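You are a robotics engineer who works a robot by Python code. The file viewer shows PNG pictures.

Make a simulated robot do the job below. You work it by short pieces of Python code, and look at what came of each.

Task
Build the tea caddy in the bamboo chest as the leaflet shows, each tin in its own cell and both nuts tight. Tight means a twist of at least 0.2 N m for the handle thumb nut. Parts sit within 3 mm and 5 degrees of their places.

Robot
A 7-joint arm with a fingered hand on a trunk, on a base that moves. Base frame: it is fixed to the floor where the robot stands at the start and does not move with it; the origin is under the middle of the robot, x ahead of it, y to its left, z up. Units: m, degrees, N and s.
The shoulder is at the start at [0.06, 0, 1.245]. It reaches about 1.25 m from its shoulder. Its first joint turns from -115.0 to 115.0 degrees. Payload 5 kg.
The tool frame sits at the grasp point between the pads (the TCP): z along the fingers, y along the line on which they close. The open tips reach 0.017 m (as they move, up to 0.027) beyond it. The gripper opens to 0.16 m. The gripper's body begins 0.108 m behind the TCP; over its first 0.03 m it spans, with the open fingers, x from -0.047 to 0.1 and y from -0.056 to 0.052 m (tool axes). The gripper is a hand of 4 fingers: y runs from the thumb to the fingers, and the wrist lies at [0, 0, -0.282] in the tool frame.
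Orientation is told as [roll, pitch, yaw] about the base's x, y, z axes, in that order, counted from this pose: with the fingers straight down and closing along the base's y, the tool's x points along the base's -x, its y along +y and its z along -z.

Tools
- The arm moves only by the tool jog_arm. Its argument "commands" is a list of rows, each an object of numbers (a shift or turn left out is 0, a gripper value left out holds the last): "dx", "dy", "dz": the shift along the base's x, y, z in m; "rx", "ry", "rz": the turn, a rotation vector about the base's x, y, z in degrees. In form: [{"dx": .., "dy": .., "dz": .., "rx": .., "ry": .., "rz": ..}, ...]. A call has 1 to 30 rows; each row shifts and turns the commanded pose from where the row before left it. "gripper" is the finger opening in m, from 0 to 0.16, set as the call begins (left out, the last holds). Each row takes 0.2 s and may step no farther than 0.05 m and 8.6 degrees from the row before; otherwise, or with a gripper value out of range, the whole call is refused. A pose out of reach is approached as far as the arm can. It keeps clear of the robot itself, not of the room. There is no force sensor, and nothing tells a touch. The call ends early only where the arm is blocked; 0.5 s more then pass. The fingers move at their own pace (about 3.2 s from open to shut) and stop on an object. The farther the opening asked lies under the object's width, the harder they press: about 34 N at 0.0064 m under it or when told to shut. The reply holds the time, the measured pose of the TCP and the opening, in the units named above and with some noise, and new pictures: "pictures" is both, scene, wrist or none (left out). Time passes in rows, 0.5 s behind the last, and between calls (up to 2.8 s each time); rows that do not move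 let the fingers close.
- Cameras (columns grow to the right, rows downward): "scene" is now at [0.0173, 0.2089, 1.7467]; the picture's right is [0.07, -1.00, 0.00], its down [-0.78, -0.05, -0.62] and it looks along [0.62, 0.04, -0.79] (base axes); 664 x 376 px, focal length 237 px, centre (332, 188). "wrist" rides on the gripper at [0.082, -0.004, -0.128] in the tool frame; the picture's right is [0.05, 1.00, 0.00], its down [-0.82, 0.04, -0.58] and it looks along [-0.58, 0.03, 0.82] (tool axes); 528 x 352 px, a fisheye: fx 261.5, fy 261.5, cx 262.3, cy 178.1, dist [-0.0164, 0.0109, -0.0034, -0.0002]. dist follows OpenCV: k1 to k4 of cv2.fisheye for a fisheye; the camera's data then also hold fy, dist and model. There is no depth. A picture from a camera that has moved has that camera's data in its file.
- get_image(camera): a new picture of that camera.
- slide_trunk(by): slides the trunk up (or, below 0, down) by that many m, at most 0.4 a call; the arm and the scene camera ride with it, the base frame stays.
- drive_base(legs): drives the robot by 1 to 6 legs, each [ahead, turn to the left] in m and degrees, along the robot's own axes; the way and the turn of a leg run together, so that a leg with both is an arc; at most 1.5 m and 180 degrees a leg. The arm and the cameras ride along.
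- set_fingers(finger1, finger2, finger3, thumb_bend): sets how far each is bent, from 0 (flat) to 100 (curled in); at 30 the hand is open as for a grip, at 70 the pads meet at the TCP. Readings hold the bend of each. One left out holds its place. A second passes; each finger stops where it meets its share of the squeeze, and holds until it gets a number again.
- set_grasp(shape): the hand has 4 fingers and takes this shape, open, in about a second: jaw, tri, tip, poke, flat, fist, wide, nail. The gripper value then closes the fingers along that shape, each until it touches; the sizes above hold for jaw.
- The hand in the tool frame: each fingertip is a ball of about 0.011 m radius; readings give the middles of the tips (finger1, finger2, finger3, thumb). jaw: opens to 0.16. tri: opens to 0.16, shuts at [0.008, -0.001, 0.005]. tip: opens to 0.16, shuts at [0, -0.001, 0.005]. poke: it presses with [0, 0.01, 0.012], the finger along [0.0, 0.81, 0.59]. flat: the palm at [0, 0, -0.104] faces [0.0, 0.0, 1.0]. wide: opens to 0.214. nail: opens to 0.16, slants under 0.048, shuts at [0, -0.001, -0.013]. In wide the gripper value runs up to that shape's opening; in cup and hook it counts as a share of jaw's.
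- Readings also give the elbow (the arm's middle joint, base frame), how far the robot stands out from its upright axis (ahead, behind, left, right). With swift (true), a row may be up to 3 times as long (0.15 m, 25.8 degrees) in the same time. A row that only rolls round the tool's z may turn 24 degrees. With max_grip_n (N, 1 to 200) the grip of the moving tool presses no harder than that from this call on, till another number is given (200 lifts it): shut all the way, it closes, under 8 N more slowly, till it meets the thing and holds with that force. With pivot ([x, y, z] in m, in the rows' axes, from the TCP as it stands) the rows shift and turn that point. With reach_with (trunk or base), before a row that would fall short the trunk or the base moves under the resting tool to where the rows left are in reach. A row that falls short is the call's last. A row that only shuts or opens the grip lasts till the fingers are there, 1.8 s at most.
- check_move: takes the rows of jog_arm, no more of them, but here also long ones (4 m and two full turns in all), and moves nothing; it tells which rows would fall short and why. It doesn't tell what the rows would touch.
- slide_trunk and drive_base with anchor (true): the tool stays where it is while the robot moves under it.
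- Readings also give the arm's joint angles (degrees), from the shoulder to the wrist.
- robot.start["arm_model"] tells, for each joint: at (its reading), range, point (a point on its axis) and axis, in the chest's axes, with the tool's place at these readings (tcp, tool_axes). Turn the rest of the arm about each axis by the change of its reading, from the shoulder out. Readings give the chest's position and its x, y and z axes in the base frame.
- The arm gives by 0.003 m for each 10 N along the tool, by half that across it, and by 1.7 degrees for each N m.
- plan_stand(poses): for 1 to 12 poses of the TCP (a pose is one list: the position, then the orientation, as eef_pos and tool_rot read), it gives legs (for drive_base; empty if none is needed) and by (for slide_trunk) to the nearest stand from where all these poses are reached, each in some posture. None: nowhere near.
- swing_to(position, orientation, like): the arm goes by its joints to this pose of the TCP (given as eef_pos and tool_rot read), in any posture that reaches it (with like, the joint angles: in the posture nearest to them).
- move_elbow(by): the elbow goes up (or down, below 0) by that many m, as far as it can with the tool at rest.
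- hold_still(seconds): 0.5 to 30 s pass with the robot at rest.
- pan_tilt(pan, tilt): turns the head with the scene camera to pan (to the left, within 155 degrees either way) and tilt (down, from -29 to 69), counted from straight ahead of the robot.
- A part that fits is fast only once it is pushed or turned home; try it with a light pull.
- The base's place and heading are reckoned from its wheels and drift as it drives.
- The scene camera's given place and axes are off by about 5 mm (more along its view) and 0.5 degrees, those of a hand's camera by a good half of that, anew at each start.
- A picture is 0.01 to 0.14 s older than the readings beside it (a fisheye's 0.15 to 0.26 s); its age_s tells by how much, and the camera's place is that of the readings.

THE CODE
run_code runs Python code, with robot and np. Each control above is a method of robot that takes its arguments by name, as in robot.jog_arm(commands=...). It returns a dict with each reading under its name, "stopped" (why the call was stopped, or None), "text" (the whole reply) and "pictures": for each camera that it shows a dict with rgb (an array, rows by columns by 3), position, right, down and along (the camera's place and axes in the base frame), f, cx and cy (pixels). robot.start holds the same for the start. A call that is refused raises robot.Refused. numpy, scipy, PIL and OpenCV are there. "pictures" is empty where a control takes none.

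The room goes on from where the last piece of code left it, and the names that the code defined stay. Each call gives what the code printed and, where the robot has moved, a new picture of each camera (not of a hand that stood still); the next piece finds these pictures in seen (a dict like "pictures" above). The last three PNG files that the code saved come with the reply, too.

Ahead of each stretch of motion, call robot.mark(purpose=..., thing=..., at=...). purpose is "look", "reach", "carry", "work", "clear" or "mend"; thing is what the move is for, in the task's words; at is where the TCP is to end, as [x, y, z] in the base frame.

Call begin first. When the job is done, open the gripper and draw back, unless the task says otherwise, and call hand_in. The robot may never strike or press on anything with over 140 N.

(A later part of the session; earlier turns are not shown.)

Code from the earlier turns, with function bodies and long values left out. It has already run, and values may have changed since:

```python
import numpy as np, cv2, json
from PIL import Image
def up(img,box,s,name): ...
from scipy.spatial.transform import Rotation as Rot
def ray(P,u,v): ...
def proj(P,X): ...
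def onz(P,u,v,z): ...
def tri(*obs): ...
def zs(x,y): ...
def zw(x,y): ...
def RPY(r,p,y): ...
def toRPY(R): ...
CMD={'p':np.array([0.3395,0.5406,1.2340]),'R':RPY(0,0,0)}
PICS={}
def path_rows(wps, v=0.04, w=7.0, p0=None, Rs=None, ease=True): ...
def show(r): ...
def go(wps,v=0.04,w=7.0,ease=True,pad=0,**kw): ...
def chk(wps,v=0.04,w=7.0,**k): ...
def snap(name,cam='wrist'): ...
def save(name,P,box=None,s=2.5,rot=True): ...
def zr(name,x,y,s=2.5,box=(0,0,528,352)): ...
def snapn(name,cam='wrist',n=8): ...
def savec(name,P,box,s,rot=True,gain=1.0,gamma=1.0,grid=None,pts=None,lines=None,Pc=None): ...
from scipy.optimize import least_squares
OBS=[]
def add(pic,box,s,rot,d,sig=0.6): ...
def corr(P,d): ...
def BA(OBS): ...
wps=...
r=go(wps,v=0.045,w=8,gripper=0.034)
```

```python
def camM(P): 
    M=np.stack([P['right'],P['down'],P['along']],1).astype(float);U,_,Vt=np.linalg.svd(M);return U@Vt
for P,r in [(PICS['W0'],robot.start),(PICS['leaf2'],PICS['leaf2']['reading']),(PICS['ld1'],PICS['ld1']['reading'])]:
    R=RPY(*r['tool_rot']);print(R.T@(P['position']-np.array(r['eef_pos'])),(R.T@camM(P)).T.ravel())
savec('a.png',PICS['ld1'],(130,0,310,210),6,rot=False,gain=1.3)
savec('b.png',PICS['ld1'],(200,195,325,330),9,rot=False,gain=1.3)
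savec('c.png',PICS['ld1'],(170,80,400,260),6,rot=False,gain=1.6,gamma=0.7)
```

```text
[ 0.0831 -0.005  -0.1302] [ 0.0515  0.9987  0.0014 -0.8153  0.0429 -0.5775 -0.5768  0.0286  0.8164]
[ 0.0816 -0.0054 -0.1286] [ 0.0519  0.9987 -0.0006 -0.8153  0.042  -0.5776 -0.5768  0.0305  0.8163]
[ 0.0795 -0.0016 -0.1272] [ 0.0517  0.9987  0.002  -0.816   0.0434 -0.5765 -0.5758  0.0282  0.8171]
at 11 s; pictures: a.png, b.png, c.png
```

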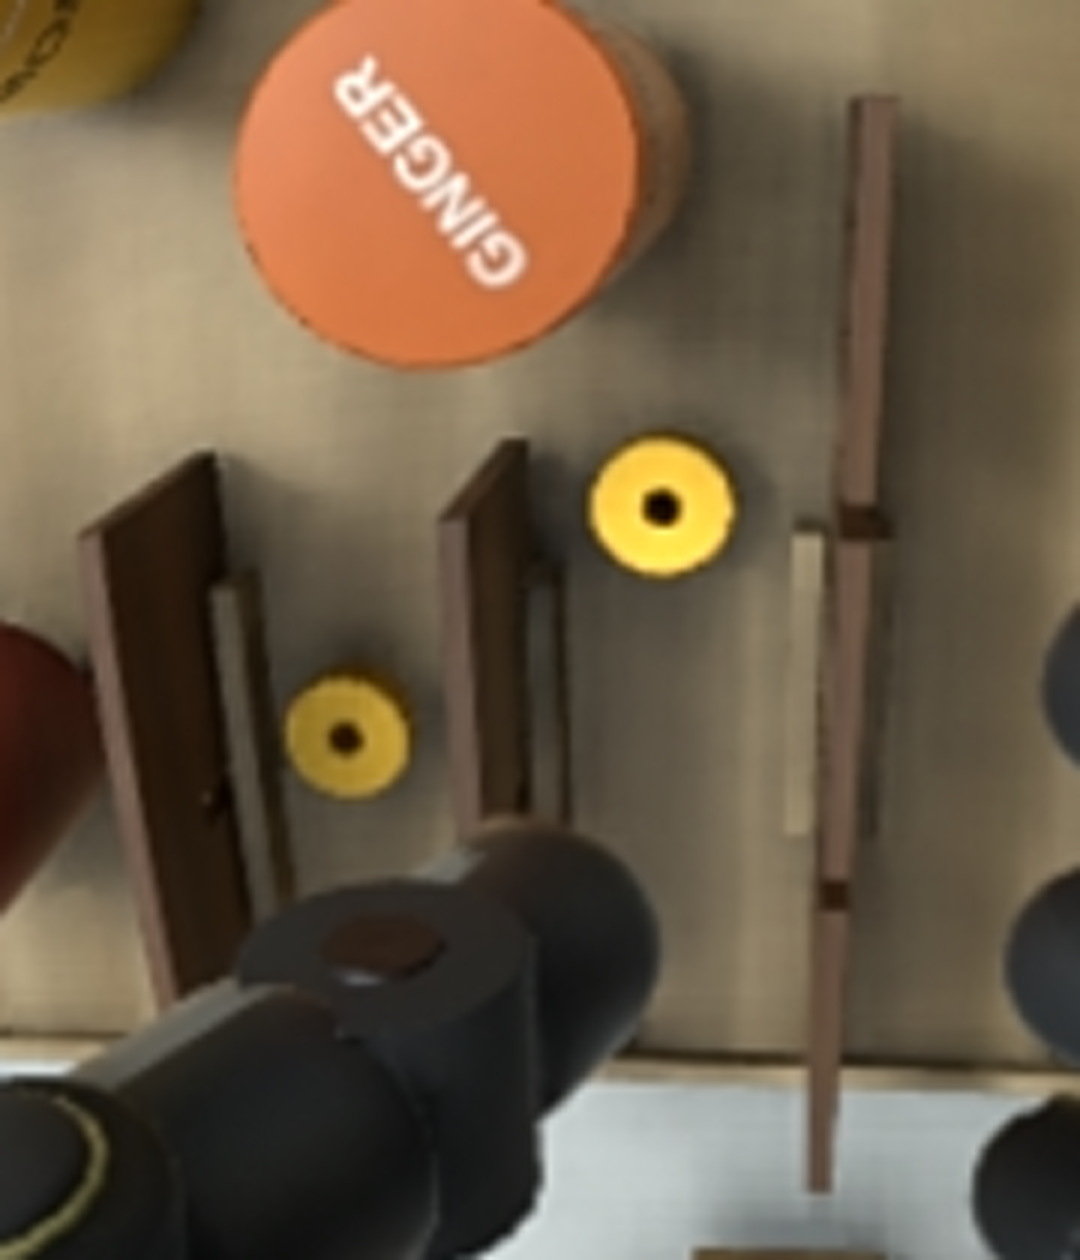

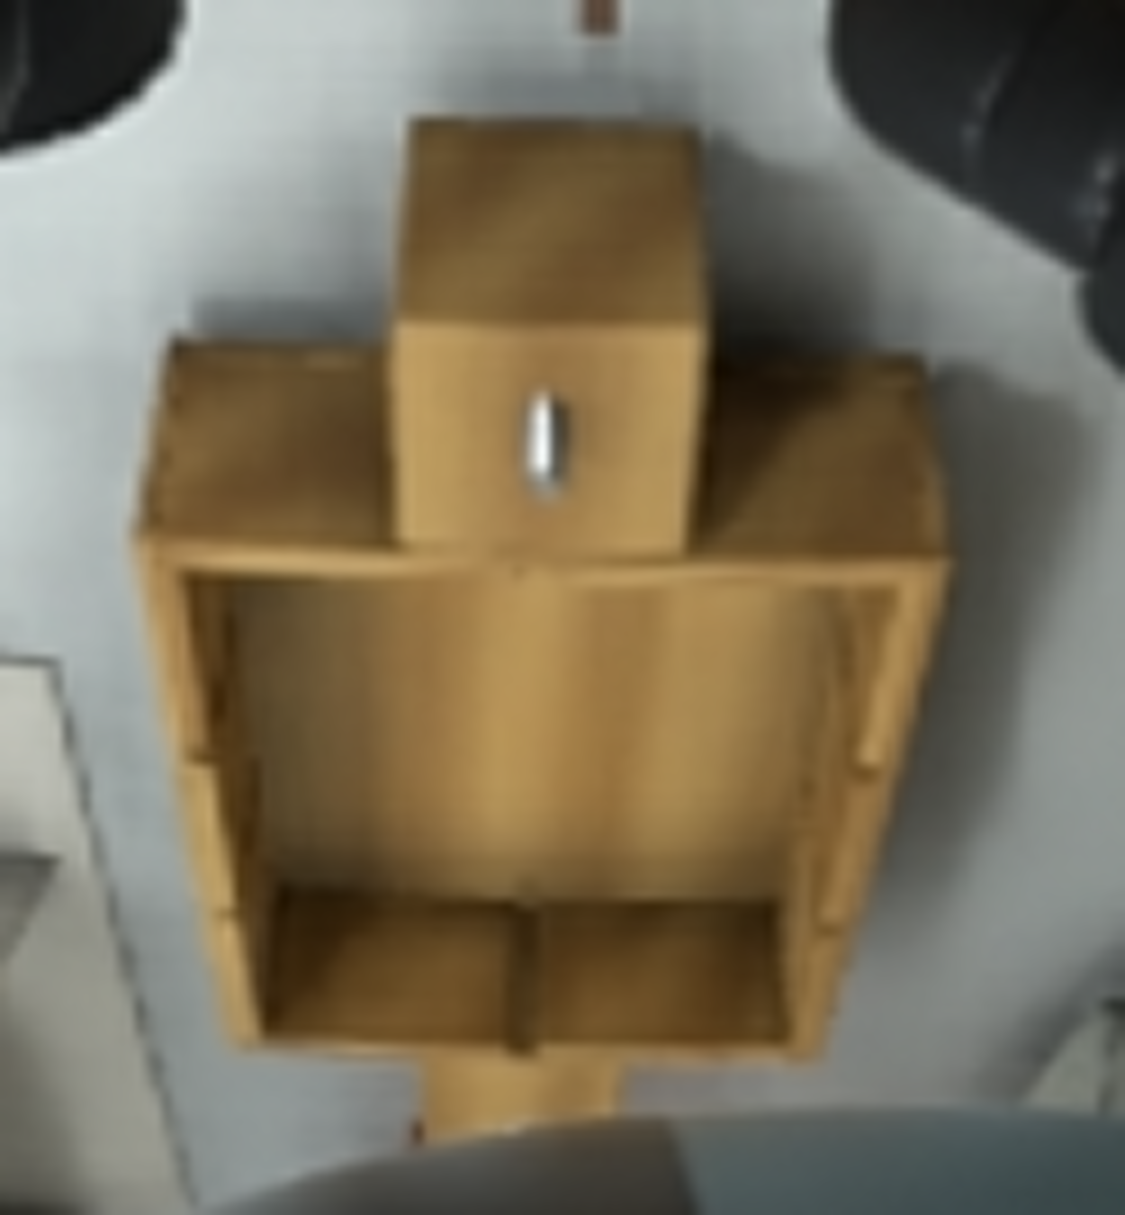

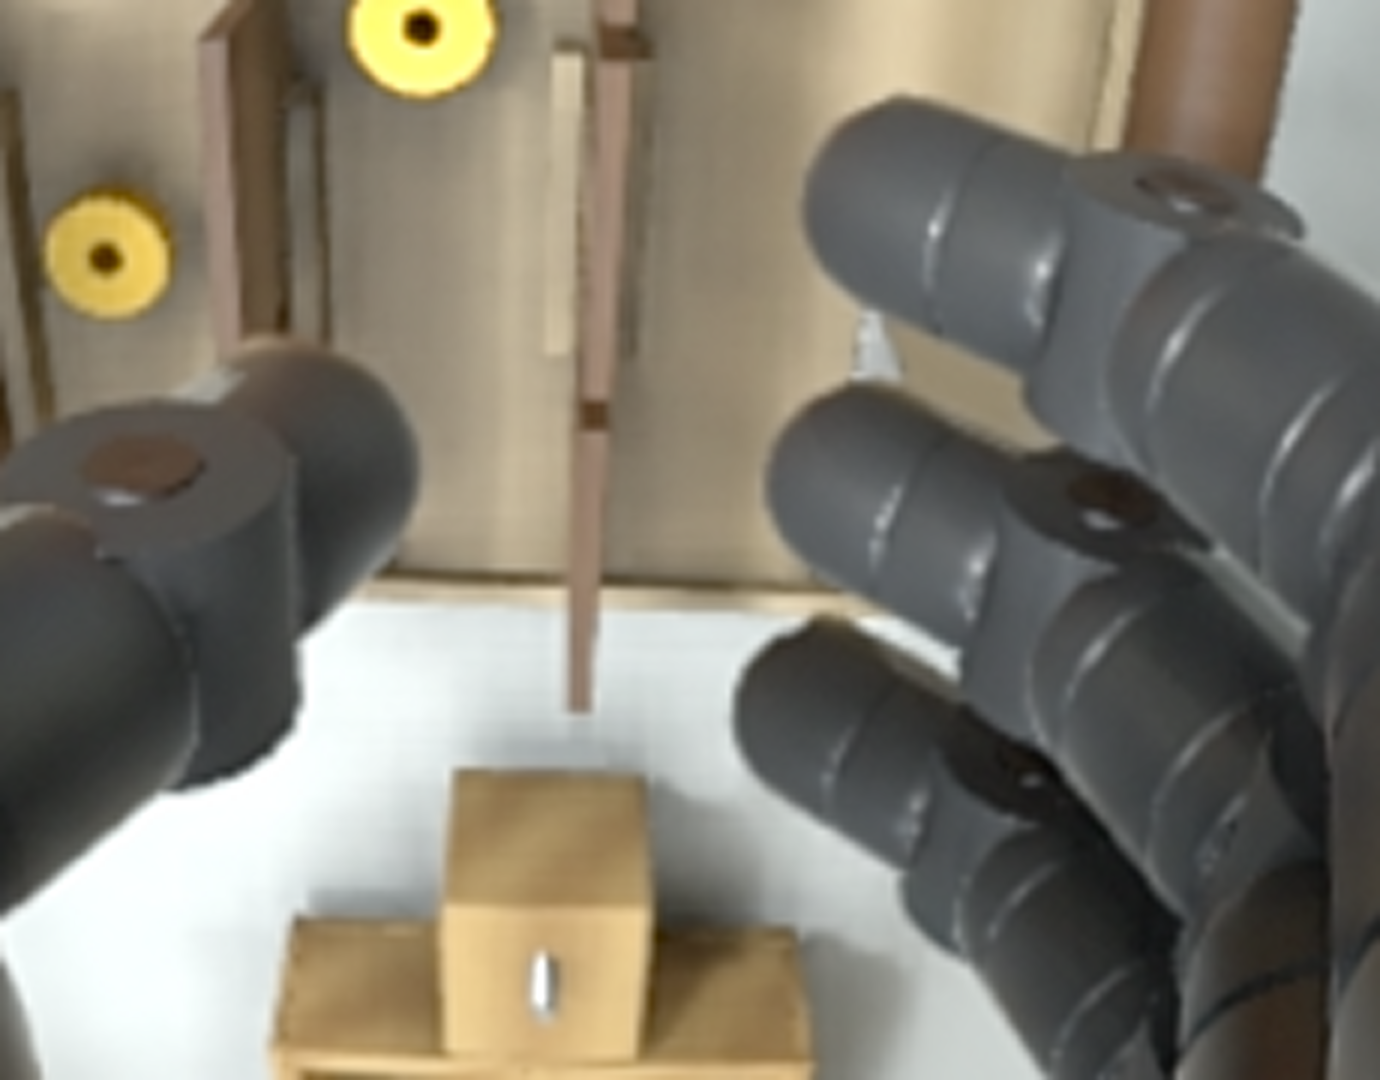

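```python
E=[];Cc=[];Rr=[];Ms=[];FT=[]
for i in range(5):
    r=robot.hold_still(seconds=0.5);P=robot.get_image(camera='wrist')['pictures']['wrist']
    E.append(r['eef_pos']);Cc.append(P['position']);Rr.append(r['tool_rot']);Ms.append(camM(P));FT.append(r['fingertips'])
    print(r['eef_pos'],r['tool_rot'],P['position'],P['along'],P['right'],r['joint angles'],r['chest position'],r['robot x, y, heading'])
print(np.mean(E,0),np.std(E,0),np.mean(Cc,0),np.std(Cc,0),np.mean(Rr,0))
R=RPY(*np.mean(Rr,0));print(R.T@(np.mean(Cc,0)-np.mean(E,0)),(R.T@np.mean(Ms,0)).T);print(np.mean(FT,0))
```

```text
[0.6789, 0.3318, 1.0615] [0.0, 0.1, -87.4] [0.6737 0.4108 1.1888] [ 0.0543 -0.5724 -0.8182] [ 0.9953  0.0965 -0.0014] [-20.0, 37.0, 11.1, 95.6, -8.7, 48.1, 32.2] [-0.0003, 0.0003, 1.2453] [0.0024, -0.0001, -0.3]
[0.6789, 0.3316, 1.0616] [0.0, 0.1, -87.4] [0.6736 0.4107 1.1889] [ 0.0543 -0.5723 -0.8182] [ 0.9953  0.0965 -0.0015] [-20.0, 37.0, 11.1, 95.7, -8.7, 48.1, 32.2] [-0.0004, 0.0003, 1.2454] [0.0024, -0.0001, -0.3]
[0.6789, 0.3317, 1.0615] [0.0, 0.1, -87.4] [0.6737 0.4107 1.1888] [ 0.0543 -0.5723 -0.8183] [ 0.9953  0.0966 -0.0015] [-20.0, 37.0, 11.1, 95.7, -8.7, 48.1, 32.2] [-0.0004, 0.0003, 1.2454] [0.0024, -0.0001, -0.3]
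[0.6789, 0.3317, 1.0615] [0.0, 0.1, -87.4] [0.6736 0.4107 1.1889] [ 0.0543 -0.5723 -0.8182] [ 0.9953  0.0966 -0.0015] [-20.0, 37.0, 11.1, 95.7, -8.7, 48.1, 32.2] [-0.0004, 0.0003, 1.2454] [0.0024, -0.0001, -0.3]
[0.6789, 0.3316, 1.0615] [0.0, 0.1, -87.4] [0.6737 0.4107 1.1888] [ 0.0543 -0.5724 -0.8182] [ 0.9953  0.0965 -0.0015] [-20.0, 37.0, 11.1, 95.7, -8.7, 48.1, 32.2] [-0.0004, 0.0003, 1.2454] [0.0024, -0.0001, -0.3]
[0.6789 0.3317 1.0615] [0.     0.0001 0.    ] [0.6737 0.4107 1.1888] [0. 0. 0.] [  0.    0.1 -87.4]
[ 0.0794 -0.0016 -0.1272] [[ 0.0513  0.9987  0.0016]
 [-0.8161  0.0428 -0.5764]
 [-0.5757  0.0283  0.8172]]
[[ 0.03    0.027   0.0063]
 [ 0.      0.027   0.0064]
 [-0.03    0.0264  0.006 ]
 [ 0.0003 -0.0304  0.0037]]
at 14 s; pictures: scene, wrist
```

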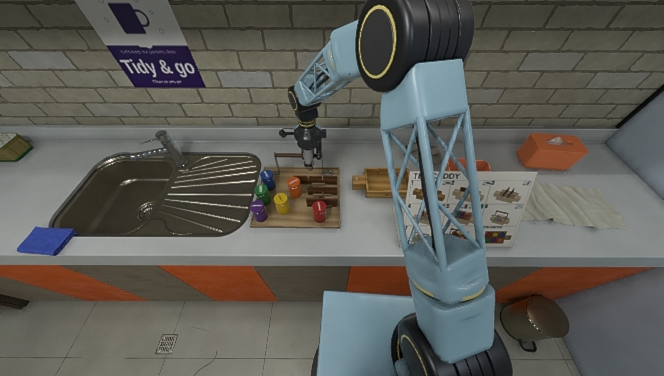

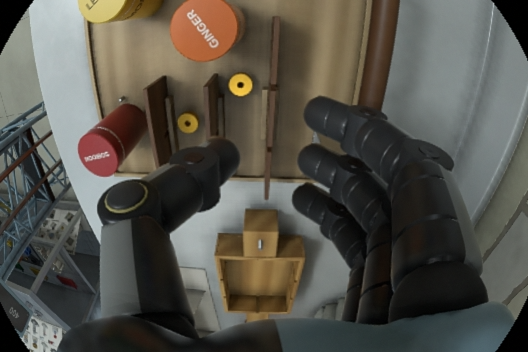

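```python
add('ld1',(130,0,310,210),6,False,dict(LD_TL=(876,98),LD_s1=(857,523),LD_s2=(833,896),LD_TR=(819,1192),A_TL=(452,520),B_TL=(92,537),nut2=(661,508),nut1=(346,739),orange=(437,172)),sig=0.4)
add('ld1',(200,195,325,330),9,False,dict(LbBF=(412,120),LbBB=(697,128),LbTF=(392,320),LbTB=(709,325),cBFL=(172,342),cBBL=(922,358),cTFL=(134,537),cTBL=(950,560),cTFR=(232,1050),cTBR=(825,1060),LstudT=(545,480),Rg=(521,1048),fg1=(196,757),fg2=(225,915),bg1=(866,773),bg2=(826,930)),sig=0.5)
add('ld1',(0,0,528,352),2.8,False,dict(red=(275,432)))
add('tray1',(170,70,390,305),6,True,dict(LD_s2=(905,462),nut1=(882,866)))
add('tray1',(25,160,185,255),8,True,dict(cTFR=(1147,570),cBFR=(1050,660),Rg=(1040,338),RstudB=(1148,345),RstudT=(1172,312),RbTF=(1207,420),RbTB=(1137,278),fg1=(771,553),LbBB=(122,335)))
add('chest1',(180,150,350,260),8,True,dict(LstudT=(216,292),Lg=(437,342),bg1=(732,137),bg2=(1010,138)))
add('W0',(95,110,285,280),7,True,dict(nut2=(787,542)),sig=1.0)
# structured model
PAR=dict(cx=0.704,cy=-0.006,cyaw=4.0,z0=0.899,H=0.046,a=0.102,b=0.067,t=0.008,bl=0.16,bw=0.022,bz=0.046,sd=0.141,sh=0.017,g=0.031,
         ldx=0.69,ldy=0.317,tyaw=3.0,ldl=0.096,dtop=0.956,dbot=0.903,ax=0.632,ay=0.28,bx=0.572,by=0.277,cl=0.064,ctop=0.955,th=0.004)
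def cframe(p):
    a=np.radians(p['cyaw']); ex=np.array([np.cos(a),np.sin(a),0]); ey=np.array([-np.sin(a),np.cos(a),0])
    o=np.array([p['cx'],p['cy'],p['z0']])
    return lambda u,v,w:o+u*ex+v*ey+np.array([0,0,w])
def model(p):
    C=cframe(p);M={};H=p['H']
    for L,sv in (('L',1),('R',-1)):
        for F,su in (('F',-1),('B',1)):
            M['cT'+F+L]=C(su*p['b'],sv*p['a'],H);M['cB'+F+L]=C(su*p['b'],sv*p['a'],0)
            M[L+'bT'+F]=C(su*p['bw'],sv*p['bl'],p['bz']);M[L+'bB'+F]=C(su*p['bw'],sv*p['bl'],0)
            M[L+'bI'+F]=C(su*p['bw'],sv*p['a'],p['bz'])
            M['ci'+F+L]=C(su*(p['b']-p['t']),sv*(p['a']-p['t']),H)
        M[L+'studB']=C(0,sv*p['sd'],p['bz']);M[L+'studT']=C(0,sv*p['sd'],p['bz']+p['sh'])
        M[L+'g']=C(0,sv*(p['a']-p['t']+0.002),H)
    for i,sv in ((1,1),(2,-1)):
        M['fg%d'%i]=C(-(p['b']-p['t']+0.002),sv*p['g'],H);M['bg%d'%i]=C((p['b']-p['t']+0.002),sv*p['g'],H)
    a=np.radians(p['tyaw']); ex=np.array([np.cos(a),np.sin(a),0]); ey=np.array([-np.sin(a),np.cos(a),0])
    for n,x,y,l,zt in (('LD',p['ldx'],p['ldy'],p['ldl'],p['dtop']),('A',p['ax'],p['ay'],p['cl'],p['ctop']),('B',p['bx'],p['by'],p['cl'],p['ctop'])):
        for L,sv in (('L',1),('R',-1)):
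            M[n+'_T'+L]=np.array([x,y,zt])+sv*l*ey;M[n+'_B'+L]=np.array([x,y,p['dbot']])+sv*l*ey-ex*p['th']/2
    M['LD_s1']=np.array([p['ldx'],p['ldy'],p['dtop']])+p['g']*ey;M['LD_s2']=np.array([p['ldx'],p['ldy'],p['dtop']])-p['g']*ey
    return M
def BA2(OBS,PAR,verbose=True,sp=0.001,sr=0.12,prior=None,extra=None):
    pk=list(PAR);p0=np.array([PAR[k] for k in pk]);sc=np.array([1.0 if 'yaw' not in k else 300. for k in pk])
    M0=model(PAR);pics=sorted({o[0] for o in OBS})
    names=[n for n in sorted({o[1] for o in OBS}) if n not in M0 and sum(o[1]==n for o in OBS)>1]
    X0=np.array([tri(*[(PICS[o[0]],o[2],o[3]) for o in OBS if o[1]==n])[0] for n in names])
    n0=12+6*len(pics);n1=n0+len(pk)
    by={p:[o for o in OBS if o[0]==p and (o[1] in names or o[1] in M0)] for p in pics}
    def un(x):
        C={p:corr(PICS[p],(x[0:6] if PICS[p].get('model')=='fisheye' else x[6:12])+x[12+6*i:18+6*i]) for i,p in enumerate(pics)}
        pp=dict(zip(pk,p0+x[n0:n1]*sc));M=model(pp);M.update(zip(names,x[n1:].reshape(-1,3)))
        return C,pp,M
    def f(x):
        C,pp,M=un(x);r=[]
        for p in pics:
            O=by[p];uv=np.atleast_2d(proj(C[p],np.array([M[o[1]] for o in O])))
            e=((uv-np.array([o[2:4] for o in O]))/np.array([o[4] for o in O])[:,None]).ravel()
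            r+=list(np.sign(e)*np.sqrt(2*(np.sqrt(1+e*e)-1)))
        r+=list(x[0:3]/0.003)+list(x[3:6]/np.radians(.3))+list(x[6:9]/0.006)+list(x[9:12]/np.radians(.5))
        for i in range(len(pics)): r+=list(x[12+6*i:15+6*i]/sp)+list(x[15+6*i:18+6*i]/np.radians(sr))
        r+=list(x[n0:n1]/0.02)+[(pp['th']-0.004)/0.0003,(pp['t']-0.008)/0.001]
        if extra: r+=list(extra(x,pp,M))
        return np.array(r)
    s=least_squares(f,np.r_[np.zeros(n1),X0.ravel()],x_scale=1e-3,max_nfev=60)
    x=s.x;C,pp,M=un(x)
    cov=np.linalg.inv(s.jac.T@s.jac);sd=np.sqrt(np.diag(cov))
    print('wrist',x[:3]*1000,np.degrees(x[3:6]),'sd',sd[:3]*1000,'scene',x[6:9]*1000,np.degrees(x[9:12]))
    print({k:(round(float(v),4),round(float(sd[n0+i]*sc[i]),4)) for i,(k,v) in enumerate(pp.items())})
    for i,p in enumerate(pics):
        e=np.array([proj(C[p],M[o[1]])-o[2:4] for o in by[p]])
        print(p,'dpos(base)mm',camM(PICS[p])@x[12+6*i:15+6*i]*1000,np.degrees(x[15+6*i:18+6*i]),'rms',e.std().round(2),[(o[1],np.round(q,1).tolist()) for o,q in zip(by[p],e) if np.abs(q).max()>0.9])
    if verbose:
        for n in names: print(n,M[n])
    return x,C,pp,M
xb,CAM,PP,PT=BA2(OBS,PAR)
# finger outline in the tool frame
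CT=dict(PICS['ld1']);Rn=RPY(0,0.1,-87.4)
CT['position']=np.array([0.082,-0.004,-0.128]);CT['right'],CT['down'],CT['along']=(Rn.T@camM(PICS['ld1'])).T
CTc=corr(CT,xb[:6])
def onx(P,u,v,x):
    o,d=ray(P,u,v);return o+d*(x-o[0])/d[0]
for n,(x,y),xx in [('PIP disc',(1200,425),0.043),('DIP disc',(1022,313),0.043),('PIP out',(1270,460),0.043),('prox out',(1350,750),0.035),('th MCP',(353,548),0.017),('th IP',(540,440),0.017),('th out',(272,580),0.017),('th out2',(280,860),0.005)]:
    print(n,onx(CTc,x/2.8,y/2.8,xx))
print('tips predicted',(proj(CTc,np.mean(FT,0))-[170,80])*6)
```

```text
wrist [ 0.5267 -0.1443  2.0284] [-0.0512 -0.449   0.1754] sd [1.2266 1.8673 2.2975] scene [ 4.5312  1.6346 -2.9535] [-0.202   0.2657 -0.0497]
{'cx': (0.7035, 0.0013), 'cy': (-0.0033, 0.0014), 'cyaw': (3.5421, 0.2154), 'z0': (0.8991, 0.0032), 'H': (0.0461, 0.0006), 'a': (0.0998, 0.0006), 'b': (0.0685, 0.0004), 't': (0.0074, 0.0004), 'bl': (0.1556, 0.0008), 'bw': (0.0236, 0.0003), 'bz': (0.0448, 0.0007), 'sd': (0.1389, 0.0009), 'sh': (0.0168, 0.0009), 'g': (0.0317, 0.0003), 'ldx': (0.6892, 0.0011), 'ldy': (0.3171, 0.0012), 'tyaw': (3.0945, 0.2253), 'ldl': (0.0955, 0.0005), 'dtop': (0.9596, 0.003), 'dbot': (0.9038, 0.0032), 'ax': (0.6307, 0.0011), 'ay': (0.2812, 0.0011), 'bx': (0.5708, 0.0011), 'by': (0.278, 0.0011), 'cl': (0.0639, 0.0004), 'ctop': (0.959, 0.003), 'th': (0.0041, 0.0003)}
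S1 dpos(base)mm [-0.0777 -0.1314  0.0365] [-0.0116  0.0153 -0.0029] rms 0.31 [('cTFL', [1.2, -0.1])]
W0 dpos(base)mm [ 0.4707 -0.6286 -0.2394] [-0.0281 -0.0211 -0.0163] rms 0.52 [('A_TL', [-1.6, 1.5]), ('cTBR', [0.9, 0.7])]
chest1 dpos(base)mm [ 0.9231 -0.7954 -0.6051] [-0.031  -0.1242  0.0022] rms 0.27 []
ld1 dpos(base)mm [-0.0943 -0.0386 -0.2762] [ 0.0205 -0.0367 -0.0172] rms 0.23 []
tray1 dpos(base)mm [-1.2124  1.5816  1.0628] [0.0303 0.1102 0.0594] rms 0.4 [('B_TL', [-0.1, -1.1]), ('B_BR', [1.1, 0.1])]
barL [0.7391 0.4941 1.0244]
barR [0.7569 0.2918 1.0186]
blue [0.6609 0.5219 0.987 ]
green [0.5808 0.5255 0.9869]
nut1 [0.5974 0.2887 0.9169]
nut2 [0.6556 0.3371 0.9158]
orange [0.6295 0.3995 0.9852]
purple [0.5036 0.5225 0.9826]
red [0.5148 0.2822 0.9857]
trBL [0.7719 0.5743 0.9092]
trBR [0.7932 0.2149 0.9091]
trFL [0.4544 0.558  0.9047]
trFR [0.4741 0.1973 0.9049]
yellow [0.5407 0.4367 0.9869]
PIP disc [ 0.043   0.061  -0.0509]
DIP disc [ 0.043   0.0458 -0.0152]
PIP out [ 0.043   0.0689 -0.0588]
prox out [ 0.035   0.0582 -0.0994]
th MCP [ 0.017 -0.057 -0.052]
th IP [ 0.017  -0.0349 -0.0205]
th out [ 0.017  -0.0674 -0.0604]
th out2 [ 0.005  -0.0543 -0.0966]
tips predicted [[872.6714 218.5669]
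 [830.6476 495.5774]
 [786.8547 726.5641]
 [253.4173 484.3255]]
at 14 s; pictures: none, as the robot has not moved
```

```python
from scipy.ndimage import map_coordinates, gaussian_filter
def sample(P,uv):
    im=np.asarray(P['rgb'],np.float32)
    return np.stack([map_coordinates(im[...,c],[uv[...,1]-.5,uv[...,0]-.5],order=3,mode='nearest') for c in range(3)],-1)
def edge_along(P,p,n,rng=3.0):
    t=np.arange(-rng-0.5,rng+0.51,0.125); v=sample(P,p[None]+t[:,None]*n[None])
    g=np.linalg.norm(v[8:]-v[:-8],axis=1); tt=t[4:-4]; i=int(np.argmax(g))
    return p+tt[i]*n,g[i]
def arc(P,c,r,a0,a1,n=14,rng=3.0):
    out=[]
    for a in np.radians(np.linspace(a0,a1,n)):
        d=np.array([np.cos(a),np.sin(a)]);q,g=edge_along(P,np.array(c)+r*d,d,rng);out.append(q)
    return np.array(out)
ft1=np.mean(FT,0);ft0=np.array(robot.start['fingertips'])
ARCS=[(arc(PICS['ld1'],(170+913/6,80+207/6),110/6,125,255),ft1[0],0),(arc(PICS['ld1'],(170+863/6,80+480/6),97/6,130,245),ft1[1],0),
      (arc(PICS['ld1'],(170+822/6,80+705/6),88/6,130,235),ft1[2],0),(arc(PICS['ld1'],(170+304/6,80+452/6),115/6,-75,45),ft1[3],1)]
savec('a.png',PICS['leaf2'],(370,95,470,215),8,rot=False,gain=1.8,gamma=0.7)
savec('b.png',PICS['chest1'],(80,120,170,200),8,rot=False,gain=1.5,gamma=0.7)
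def fitc(x,ARCS):
    C=corr(CT,np.r_[x[:3],xb[3:6]]);r=[]
    for A,c,k in ARCS:
        for u,v in A:
            o,d=ray(C,u,v);w=c-o;r.append((np.linalg.norm(w-d*(w@d))-x[3+k])/0.0003)
    return np.r_[r,x[:3]/0.004]
s=least_squares(fitc,[0,0,0,0.011,0.012],args=(ARCS,),loss='soft_l1',x_scale=1e-3);print(s.x*1000,np.round(s.fun,1),corr(CT,np.r_[s.x[:3],xb[3:6]])['position'])
for n,p,R in [('tray1',(0.50,0.31,1.13),RPY(0,6,0)),('chest1',(0.48,0.03,1.13),RPY(0,0,0)),('leaf1',(0.425,-0.14,1.12),RPY(0,-4,0)),('leaf2',(0.44,-0.30,1.11),RPY(0,-6,0)),('ld1',CMD['p'],CMD['R'])]:
    print(n,R.T@(PICS[n]['position']-p), R.T@(CAM[n]['position']-p) if n in CAM else '')
```

```text
[-3.4331  1.0874  1.4306 10.1992 12.2943] [-0.5 -0.4  0.1 -0.2  0.5  0.2 -0.3  0.4  0.1 -0.1  0.2  0.6 -0.   0.4  0.   0.4  0.4  0.5  1.5  1.5  1.4  0.   0.6  0.1  0.1  0.3 -0.3 -0.7 -0.5 -0.4 -0.3
 -0.4 -0.1 -0.7 -0.7 -0.2 -0.5 -0.  -0.7 -0.6 -0.2 -0.2 -0.8  0.1  0.  -0.1  0.3 -0.4 -0.5  0.5  0.8  0.6  0.5  0.4 -0.3 -2.2 -0.9  0.3  0.4] [ 0.0801 -0.0073 -0.1275]
tray1 [ 0.0829 -0.0044 -0.1285] [ 0.0832 -0.0022 -0.1277]
chest1 [ 0.0825 -0.0059 -0.1286] [ 0.0806 -0.0061 -0.1263]
leaf1 [ 0.0824 -0.0072 -0.1304] 
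leaf2 [ 0.0817 -0.0062 -0.1294] 
ld1 [ 0.0808 -0.0024 -0.1292] [ 0.0797 -0.0019 -0.1272]
at 14 s; pictures: a.png, b.png
```

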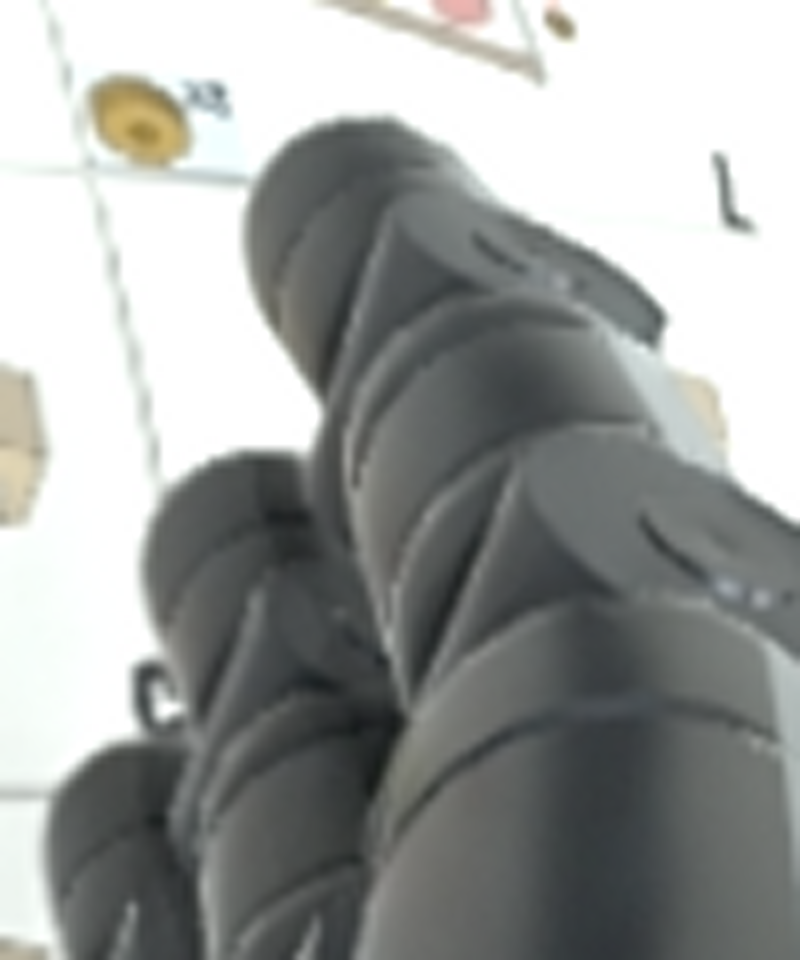

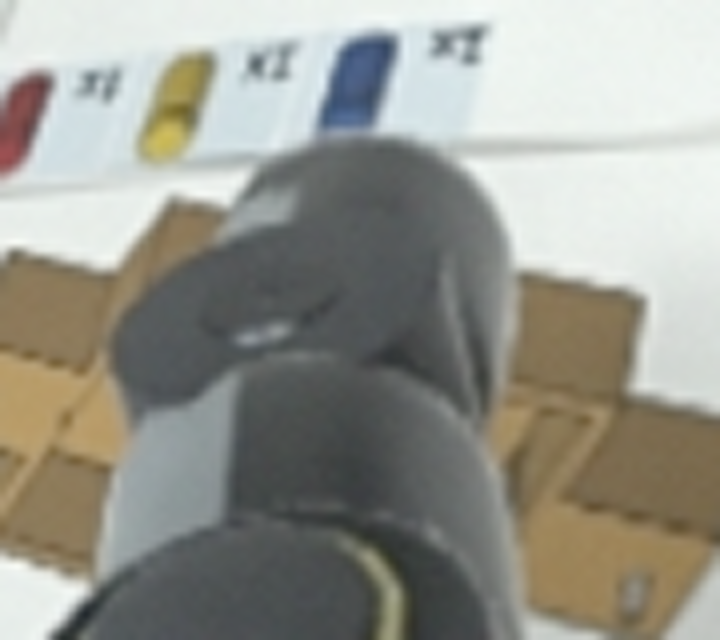

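```python
CTc=corr(CT,np.r_[s.x[:3],xb[3:6]])   # camera in tool frame (calibrated)
MOUNT=xb[:6].copy()
def cam_w(name): return CAM[name] if name in CAM else corr(PICS[name],MOUNT)
def tool_from_cam(C):
    R=camM(C)@camM(CTc).T; return np.array(C['position'])-R@CTc['position'],R
p,R=tool_from_cam(CAM['ld1']);print(p,toRPY(R),p-CMD['p'])
OFF=p-CMD['p']
C=CAM['ld1']
for y,(xa,xb_) in [(5,(1037,1117)),(270,(1006,1074))]:
    for z in (1.020,1.024):
        a=onz(C,xa/2.8,y/2.8,z);b=onz(C,xb_/2.8,y/2.8,z);m=(a+b)/2
        ex=np.array([np.cos(np.radians(3.1)),np.sin(np.radians(3.1)),0])
        print(z,a,b,'dist from divider',(m-[0.6892,0.3171,0])@ex)
# outline of finger 1 in the tool frame
for x,y,xx in [(1083,325,0.043),(1140,390,0.036),(1268,455,0.043),(1300,560,0.036),(1335,660,0.036),(1352,750,0.036),(1022,313,0.043),(1200,425,0.043)]:
    print(onx(CTc,x/2.8,y/2.8,xx))
def Rtool(yaw,tilt_x=0,tilt_y=0):
    # yaw about vertical, then tilts about the tool's own x and y
    return RPY(0,0,yaw)@Rot.from_euler('xy',[tilt_x,tilt_y],degrees=True).as_matrix()
print(Rtool(-86.9,-16)[:,2], Rtool(-86.9,-16)[:,1])
```

```text
[0.6855 0.3301 1.0595] [ -0.0409   0.1186 -87.4072] [ 0.0055  0.0001 -0.0005]
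1.02 [0.7391 0.4327 1.02  ] [0.7591 0.4387 1.02  ] dist from divider 0.06625405508025249
1.024 [0.7376 0.4321 1.024 ] [0.7571 0.438  1.024 ] dist from divider 0.06444031053414784
1.02 [0.744  0.3667 1.02  ] [0.7624 0.3701 1.02  ] dist from divider 0.06668695571675835
1.024 [0.7423 0.3677 1.024 ] [0.7603 0.371  1.024 ] dist from divider 0.06486285347921826
[ 0.043   0.0515 -0.0211]
[ 0.036   0.061  -0.0294]
[ 0.043   0.0639 -0.0603]
[ 0.036   0.0643 -0.0735]
[ 0.036   0.0579 -0.0903]
[ 0.036   0.0521 -0.1018]
[ 0.043   0.0408 -0.0189]
[ 0.043   0.0556 -0.0538]
[ 0.2752  0.0149 -0.9613] [0.9599 0.052  0.2756]
at 14 s; pictures: none, as the robot has not moved
```

```python
ta=np.radians(3.1);TEX=np.array([np.cos(ta),np.sin(ta),0]);TEY=np.array([-np.sin(ta),np.cos(ta),0]);EZ=np.array([0,0,1.])
PINCH=np.array([0,0,0.005])
Rg=Rtool(-86.9,-12)
LDc=np.array([0.6892,0.3171,0.9596])
pg=LDc+0.015*TEY-0.010*EZ-Rg@PINCH
robot.mark(purpose='reach',thing='long divider',at=list(map(float,pg-OFF)))
r=go([(pg-OFF+0.05*EZ-0.002*TEX,Rg),(pg-OFF+0.026*EZ-0.001*TEX,Rg)],v=0.025,w=5,gripper=0.017,pad=1)
print(r['fingertips'],r['bend'])
snapn('ld2')
def ldlines(c=LDc,ey=TEY,l=0.0955,h=0.056,th=0.004,ez=EZ):
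    ex=np.cross(ey,ez);L=[]
    for sx in (-1,1):
        o=c+sx*th/2*ex;L.append([o+l*ey,o-l*ey,o-l*ey-h*ez,o+l*ey-h*ez,o+l*ey])
    return L
C=cam_w('ld2');p,R=tool_from_cam(C);print(p,toRPY(R),p-CMD['p'])
savec('a.png',PICS['ld2'],(130,0,440,300),4,rot=False,gain=1.3,lines=ldlines(),Pc=C)
```

```text
t 15.3 pos [0.6805, 0.3325, 0.9816] rot [11.9, 0.0, -87.0] w 0.0183 | err mm [-0.4  0.7  0.7] | q [-28.1, 38.9, 3.0, 105.3, -16.8, 26.1, 41.7] | stopped None
[[0.03, 0.019, 0.006], [-0.0004, 0.0181, 0.0056], [-0.0291, 0.0178, 0.0066], [-0.0004, -0.0203, 0.0036]] [66.0, 66.0, 66.0, 66.0]
[0.6844 0.3325 0.9817] [ 12.106   -0.0716 -86.9506] [0.0035 0.0006 0.0008]
at 15 s; pictures: scene, wrist, a.png
```

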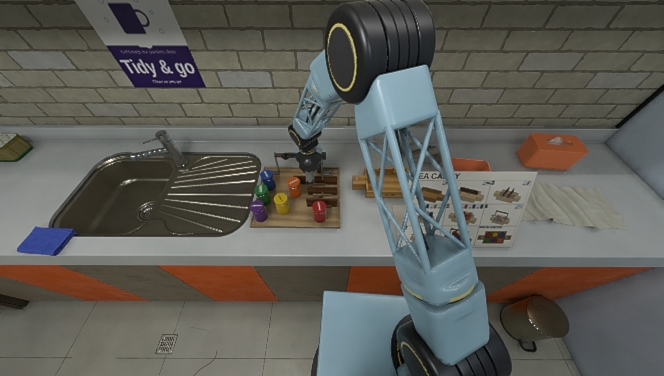

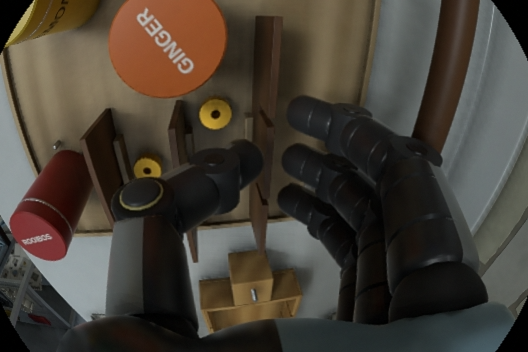

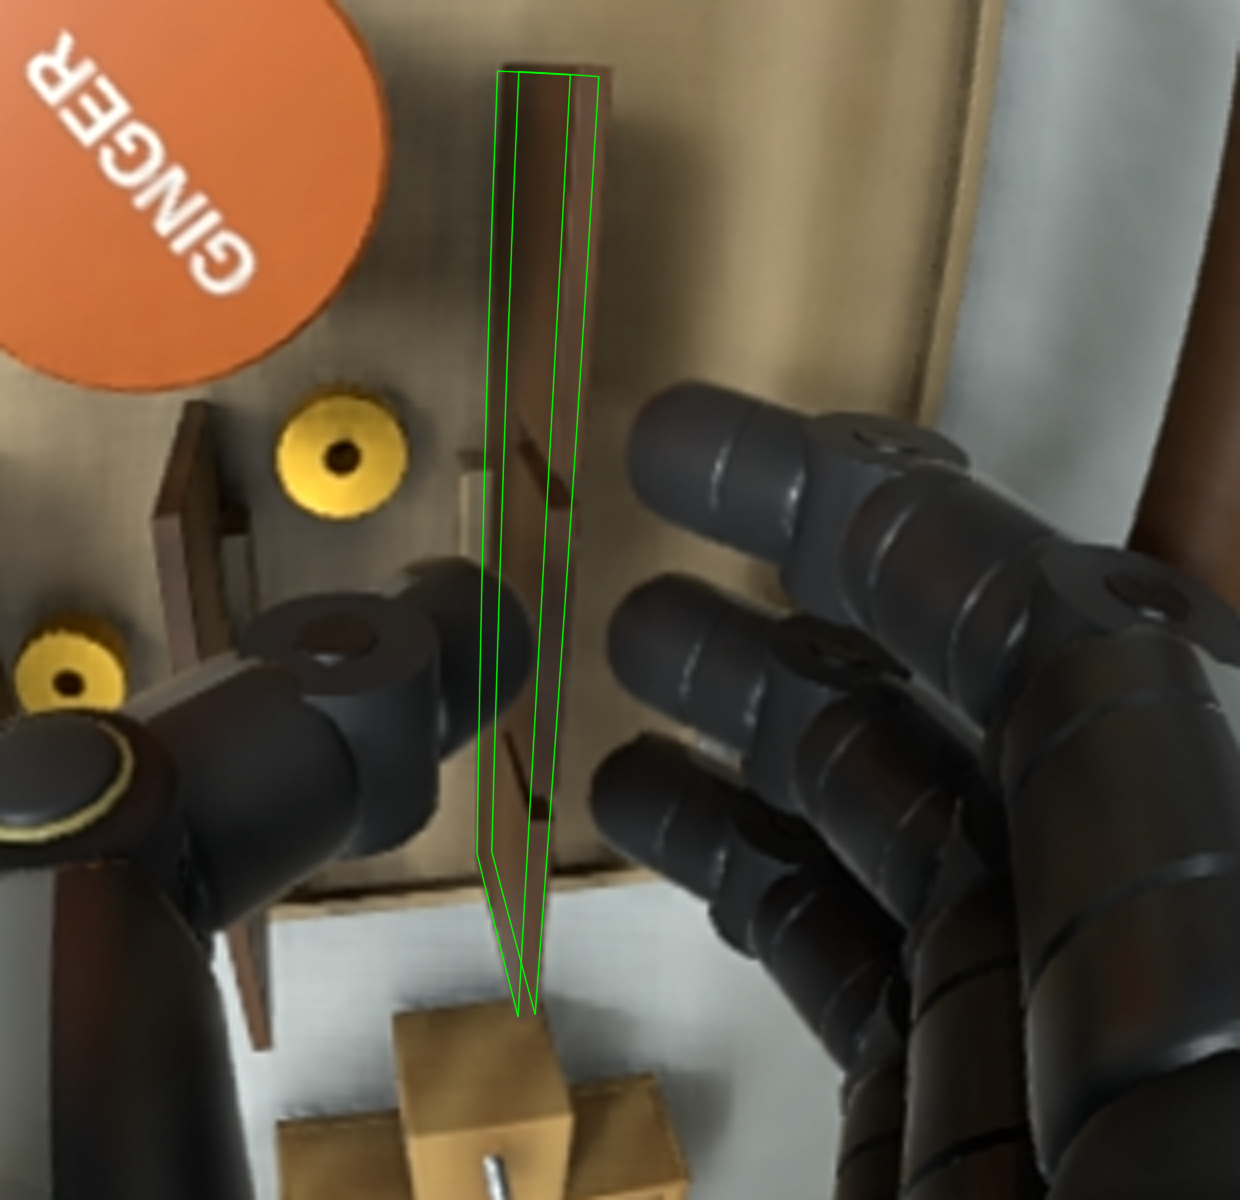

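```python
OFF=np.array([0.0023,0.0005,0.0008])
go([(pg-OFF-0.001*TEX,Rg)],v=0.012)
r=robot.jog_arm(commands=[dict(dx=0.0)],gripper=0.0,max_grip_n=25);show(r);print(r['fingertips'],r['bend']);print(r['text'])
snapn('ld3')
C=cam_w('ld3');p,R=tool_from_cam(C);print(p,toRPY(R),p-CMD['p'])
savec('a.png',PICS['ld3'],(130,0,440,300),4,rot=False,gain=1.3,lines=ldlines(),Pc=C)
```

```text
t 16.3 pos [0.6843, 0.333, 0.9555] rot [11.9, -0.1, -87.0] w 0.0183 | err mm [0.2 1.5 1.8] | q [-28.5, 41.5, 2.2, 104.8, -17.2, 24.0, 42.1] | stopped None
t 17.6 pos [0.6841, 0.3329, 0.9554] rot [11.9, 0.0, -87.0] w 0.0026 | err mm [0.  1.4 1.7] | q [-28.5, 41.5, 2.2, 104.8, -17.2, 24.0, 42.1] | stopped None
[[0.0306, 0.0095, 0.0063], [0.0006, 0.0099, 0.0058], [-0.0299, 0.0096, 0.0056], [-0.0002, -0.0127, 0.0029]] [70.0, 70.0, 70.0, 69.0]
time: 17.6
eef_pos: [0.6841, 0.3329, 0.9554]
tool_rot: [11.9, 0.0, -87.0]
width: 0.0026
shape: jaw
bend: [70.0, 70.0, 70.0, 69.0]
fingertips: [[0.0306, 0.0095, 0.0063], [0.0006, 0.0099, 0.0058], [-0.0299, 0.0096, 0.0056], [-0.0002, -0.0127, 0.0029]]
joint angles: [-28.5, 41.5, 2.2, 104.8, -17.2, 24.0, 42.1]
elbow: [0.3783, 0.1725, 1.5933]
joints allow a turn about the tool's z of: [200.0, -250.0]
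trunk travel left (down, up): [-0.6, 0.39]
robot x, y, heading: [0.0024, -0.0001, -0.3]
stands out: [0.74, 0.31, 0.438, 0.35]
chest position: [-0.0003, 0.0003, 1.2453]
chest axes: [[1.0, 0.0, -0.0002], [0.0, 1.0, -0.0003], [0.0002, 0.0003, 1.0]]
head pan, tilt: [3.8, 51.9]
[0.6885 0.3335 0.9542] [ 12.0469  -0.1442 -86.9147] [0.0045 0.0021 0.0005]
at 18 s; pictures: scene, wrist, a.png
```

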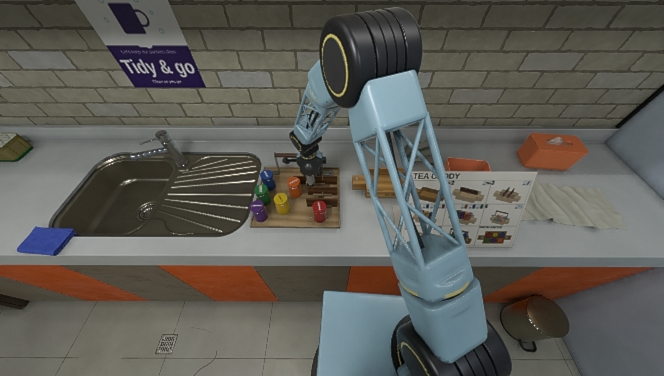

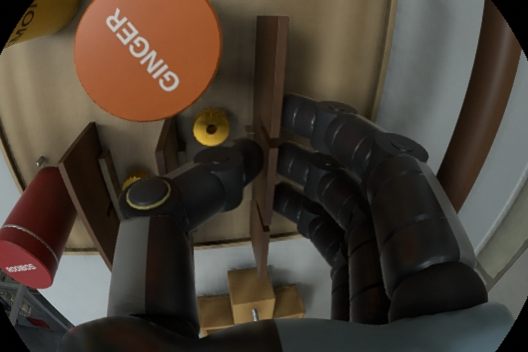

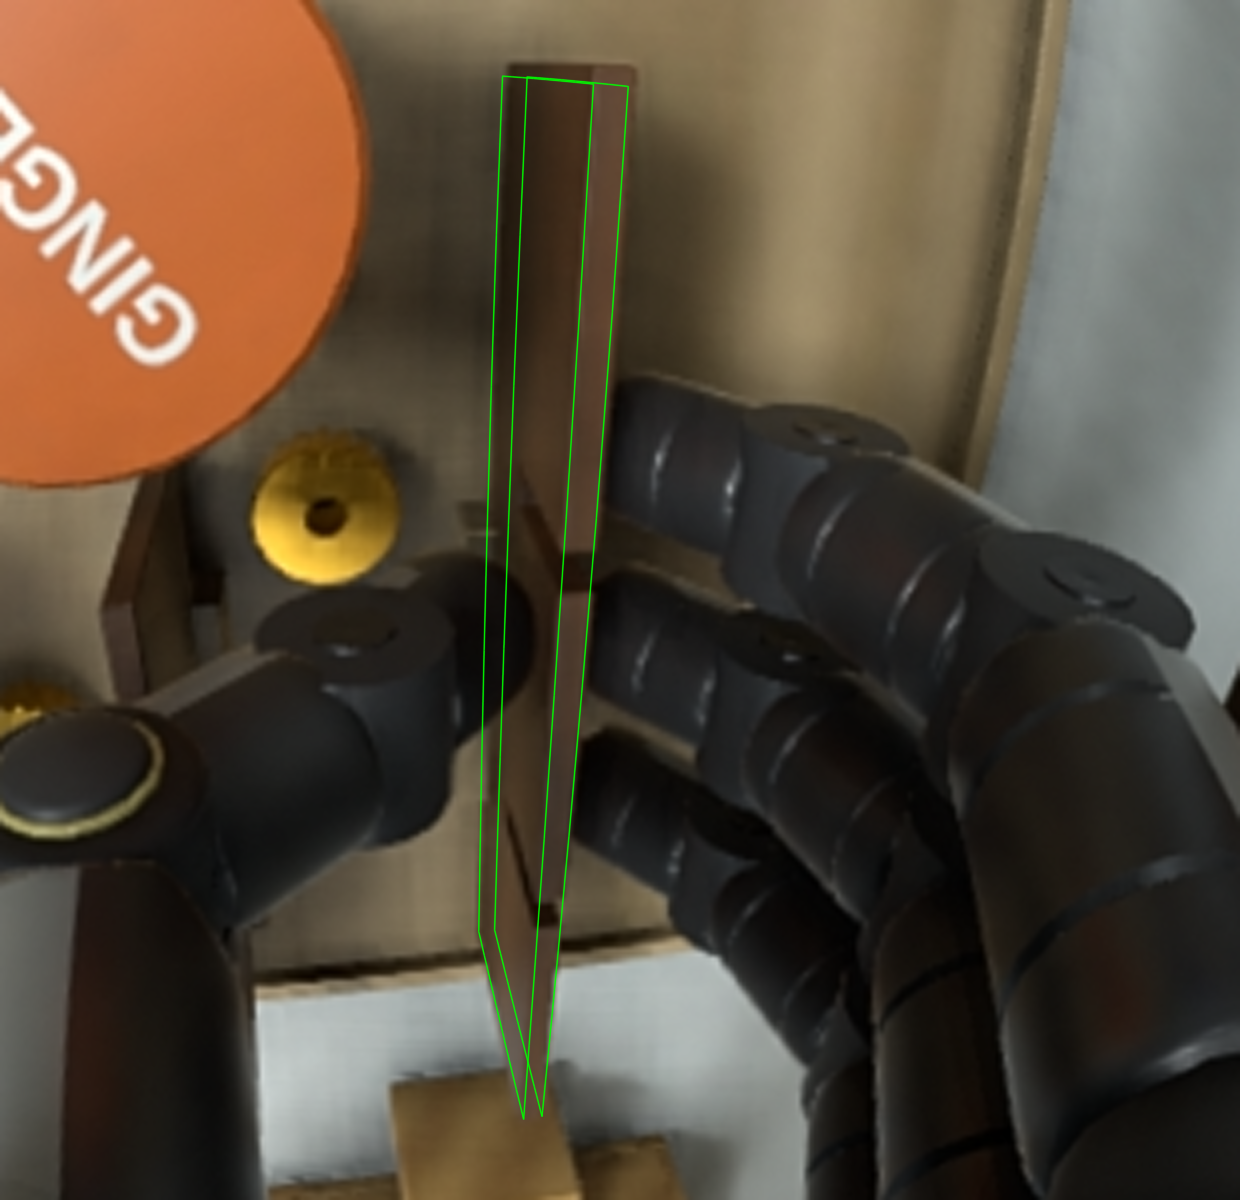

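```python
def chest_axes(p):
    a=np.radians(p['cyaw']); return np.array([np.cos(a),np.sin(a),0]),np.array([-np.sin(a),np.cos(a),0])
CEX,CEY=chest_axes(PP);CC=np.array([PP['cx'],PP['cy'],0])
Rh=Rtool(-90+PP['cyaw'],-12)
ph=CC+0.015*CEY+EZ*(0.9496+0.070)-Rh@PINCH-np.array([0.0035,0.001,0.0])
robot.mark(purpose='carry',thing='long divider',at=list(map(float,ph-0.066*EZ)))
p0=CMD['p'].copy()
go([(p0+0.02*EZ,None),(p0+0.07*EZ-0.002*TEX,None)],v=0.016)
snapn('ld4')
r=go([(ph,Rh)],v=0.04,pad=1);print(r['fingertips'])
snapn('ld5')
def chestlines(p):
    C=cframe(p);a,b,t,H=p['a'],p['b'],p['t'],p['H'];L=[]
    L.append([C(-b,a,H),C(b,a,H),C(b,-a,H),C(-b,-a,H),C(-b,a,H)])
    L.append([C(-b+t,a-t,H),C(b-t,a-t,H),C(b-t,-a+t,H),C(-b+t,-a+t,H),C(-b+t,a-t,H)])
    for s_ in (1,-1):
        L.append([C(-p['bw'],s_*a,p['bz']),C(-p['bw'],s_*p['bl'],p['bz']),C(p['bw'],s_*p['bl'],p['bz']),C(p['bw'],s_*a,p['bz'])])
        L.append([C(0,s_*p['sd'],p['bz']),C(0,s_*p['sd'],p['bz']+p['sh'])])
    return L
savec('a.png',PICS['ld4'],(130,0,440,330),3.5,rot=False,gain=1.3)
savec('b.png',PICS['ld5'],(110,0,440,300),4.5,rot=False,gain=1.3)
```

```text
t 19.3 pos [0.6815, 0.3315, 1.0249] rot [12.0, 0.0, -87.0] w 0.0026 | err mm [-0.6  0.1  1.2] | q [-27.3, 35.4, 3.9, 104.8, -15.5, 30.1, 40.1] | stopped None
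t 21.7 pos [0.6975, 0.0109, 1.0253] rot [12.0, 0.0, -86.4] w 0.0026 | err mm [-0.6  0.3  0.8] | q [9.4, 30.1, 12.3, 116.2, -14.0, 22.8, 9.4] | stopped None
[[0.0306, 0.0095, 0.0063], [0.0006, 0.0099, 0.0058], [-0.0299, 0.0096, 0.0056], [-0.0001, -0.0117, 0.003]]
at 22 s; pictures: scene, wrist, a.png, b.png
```

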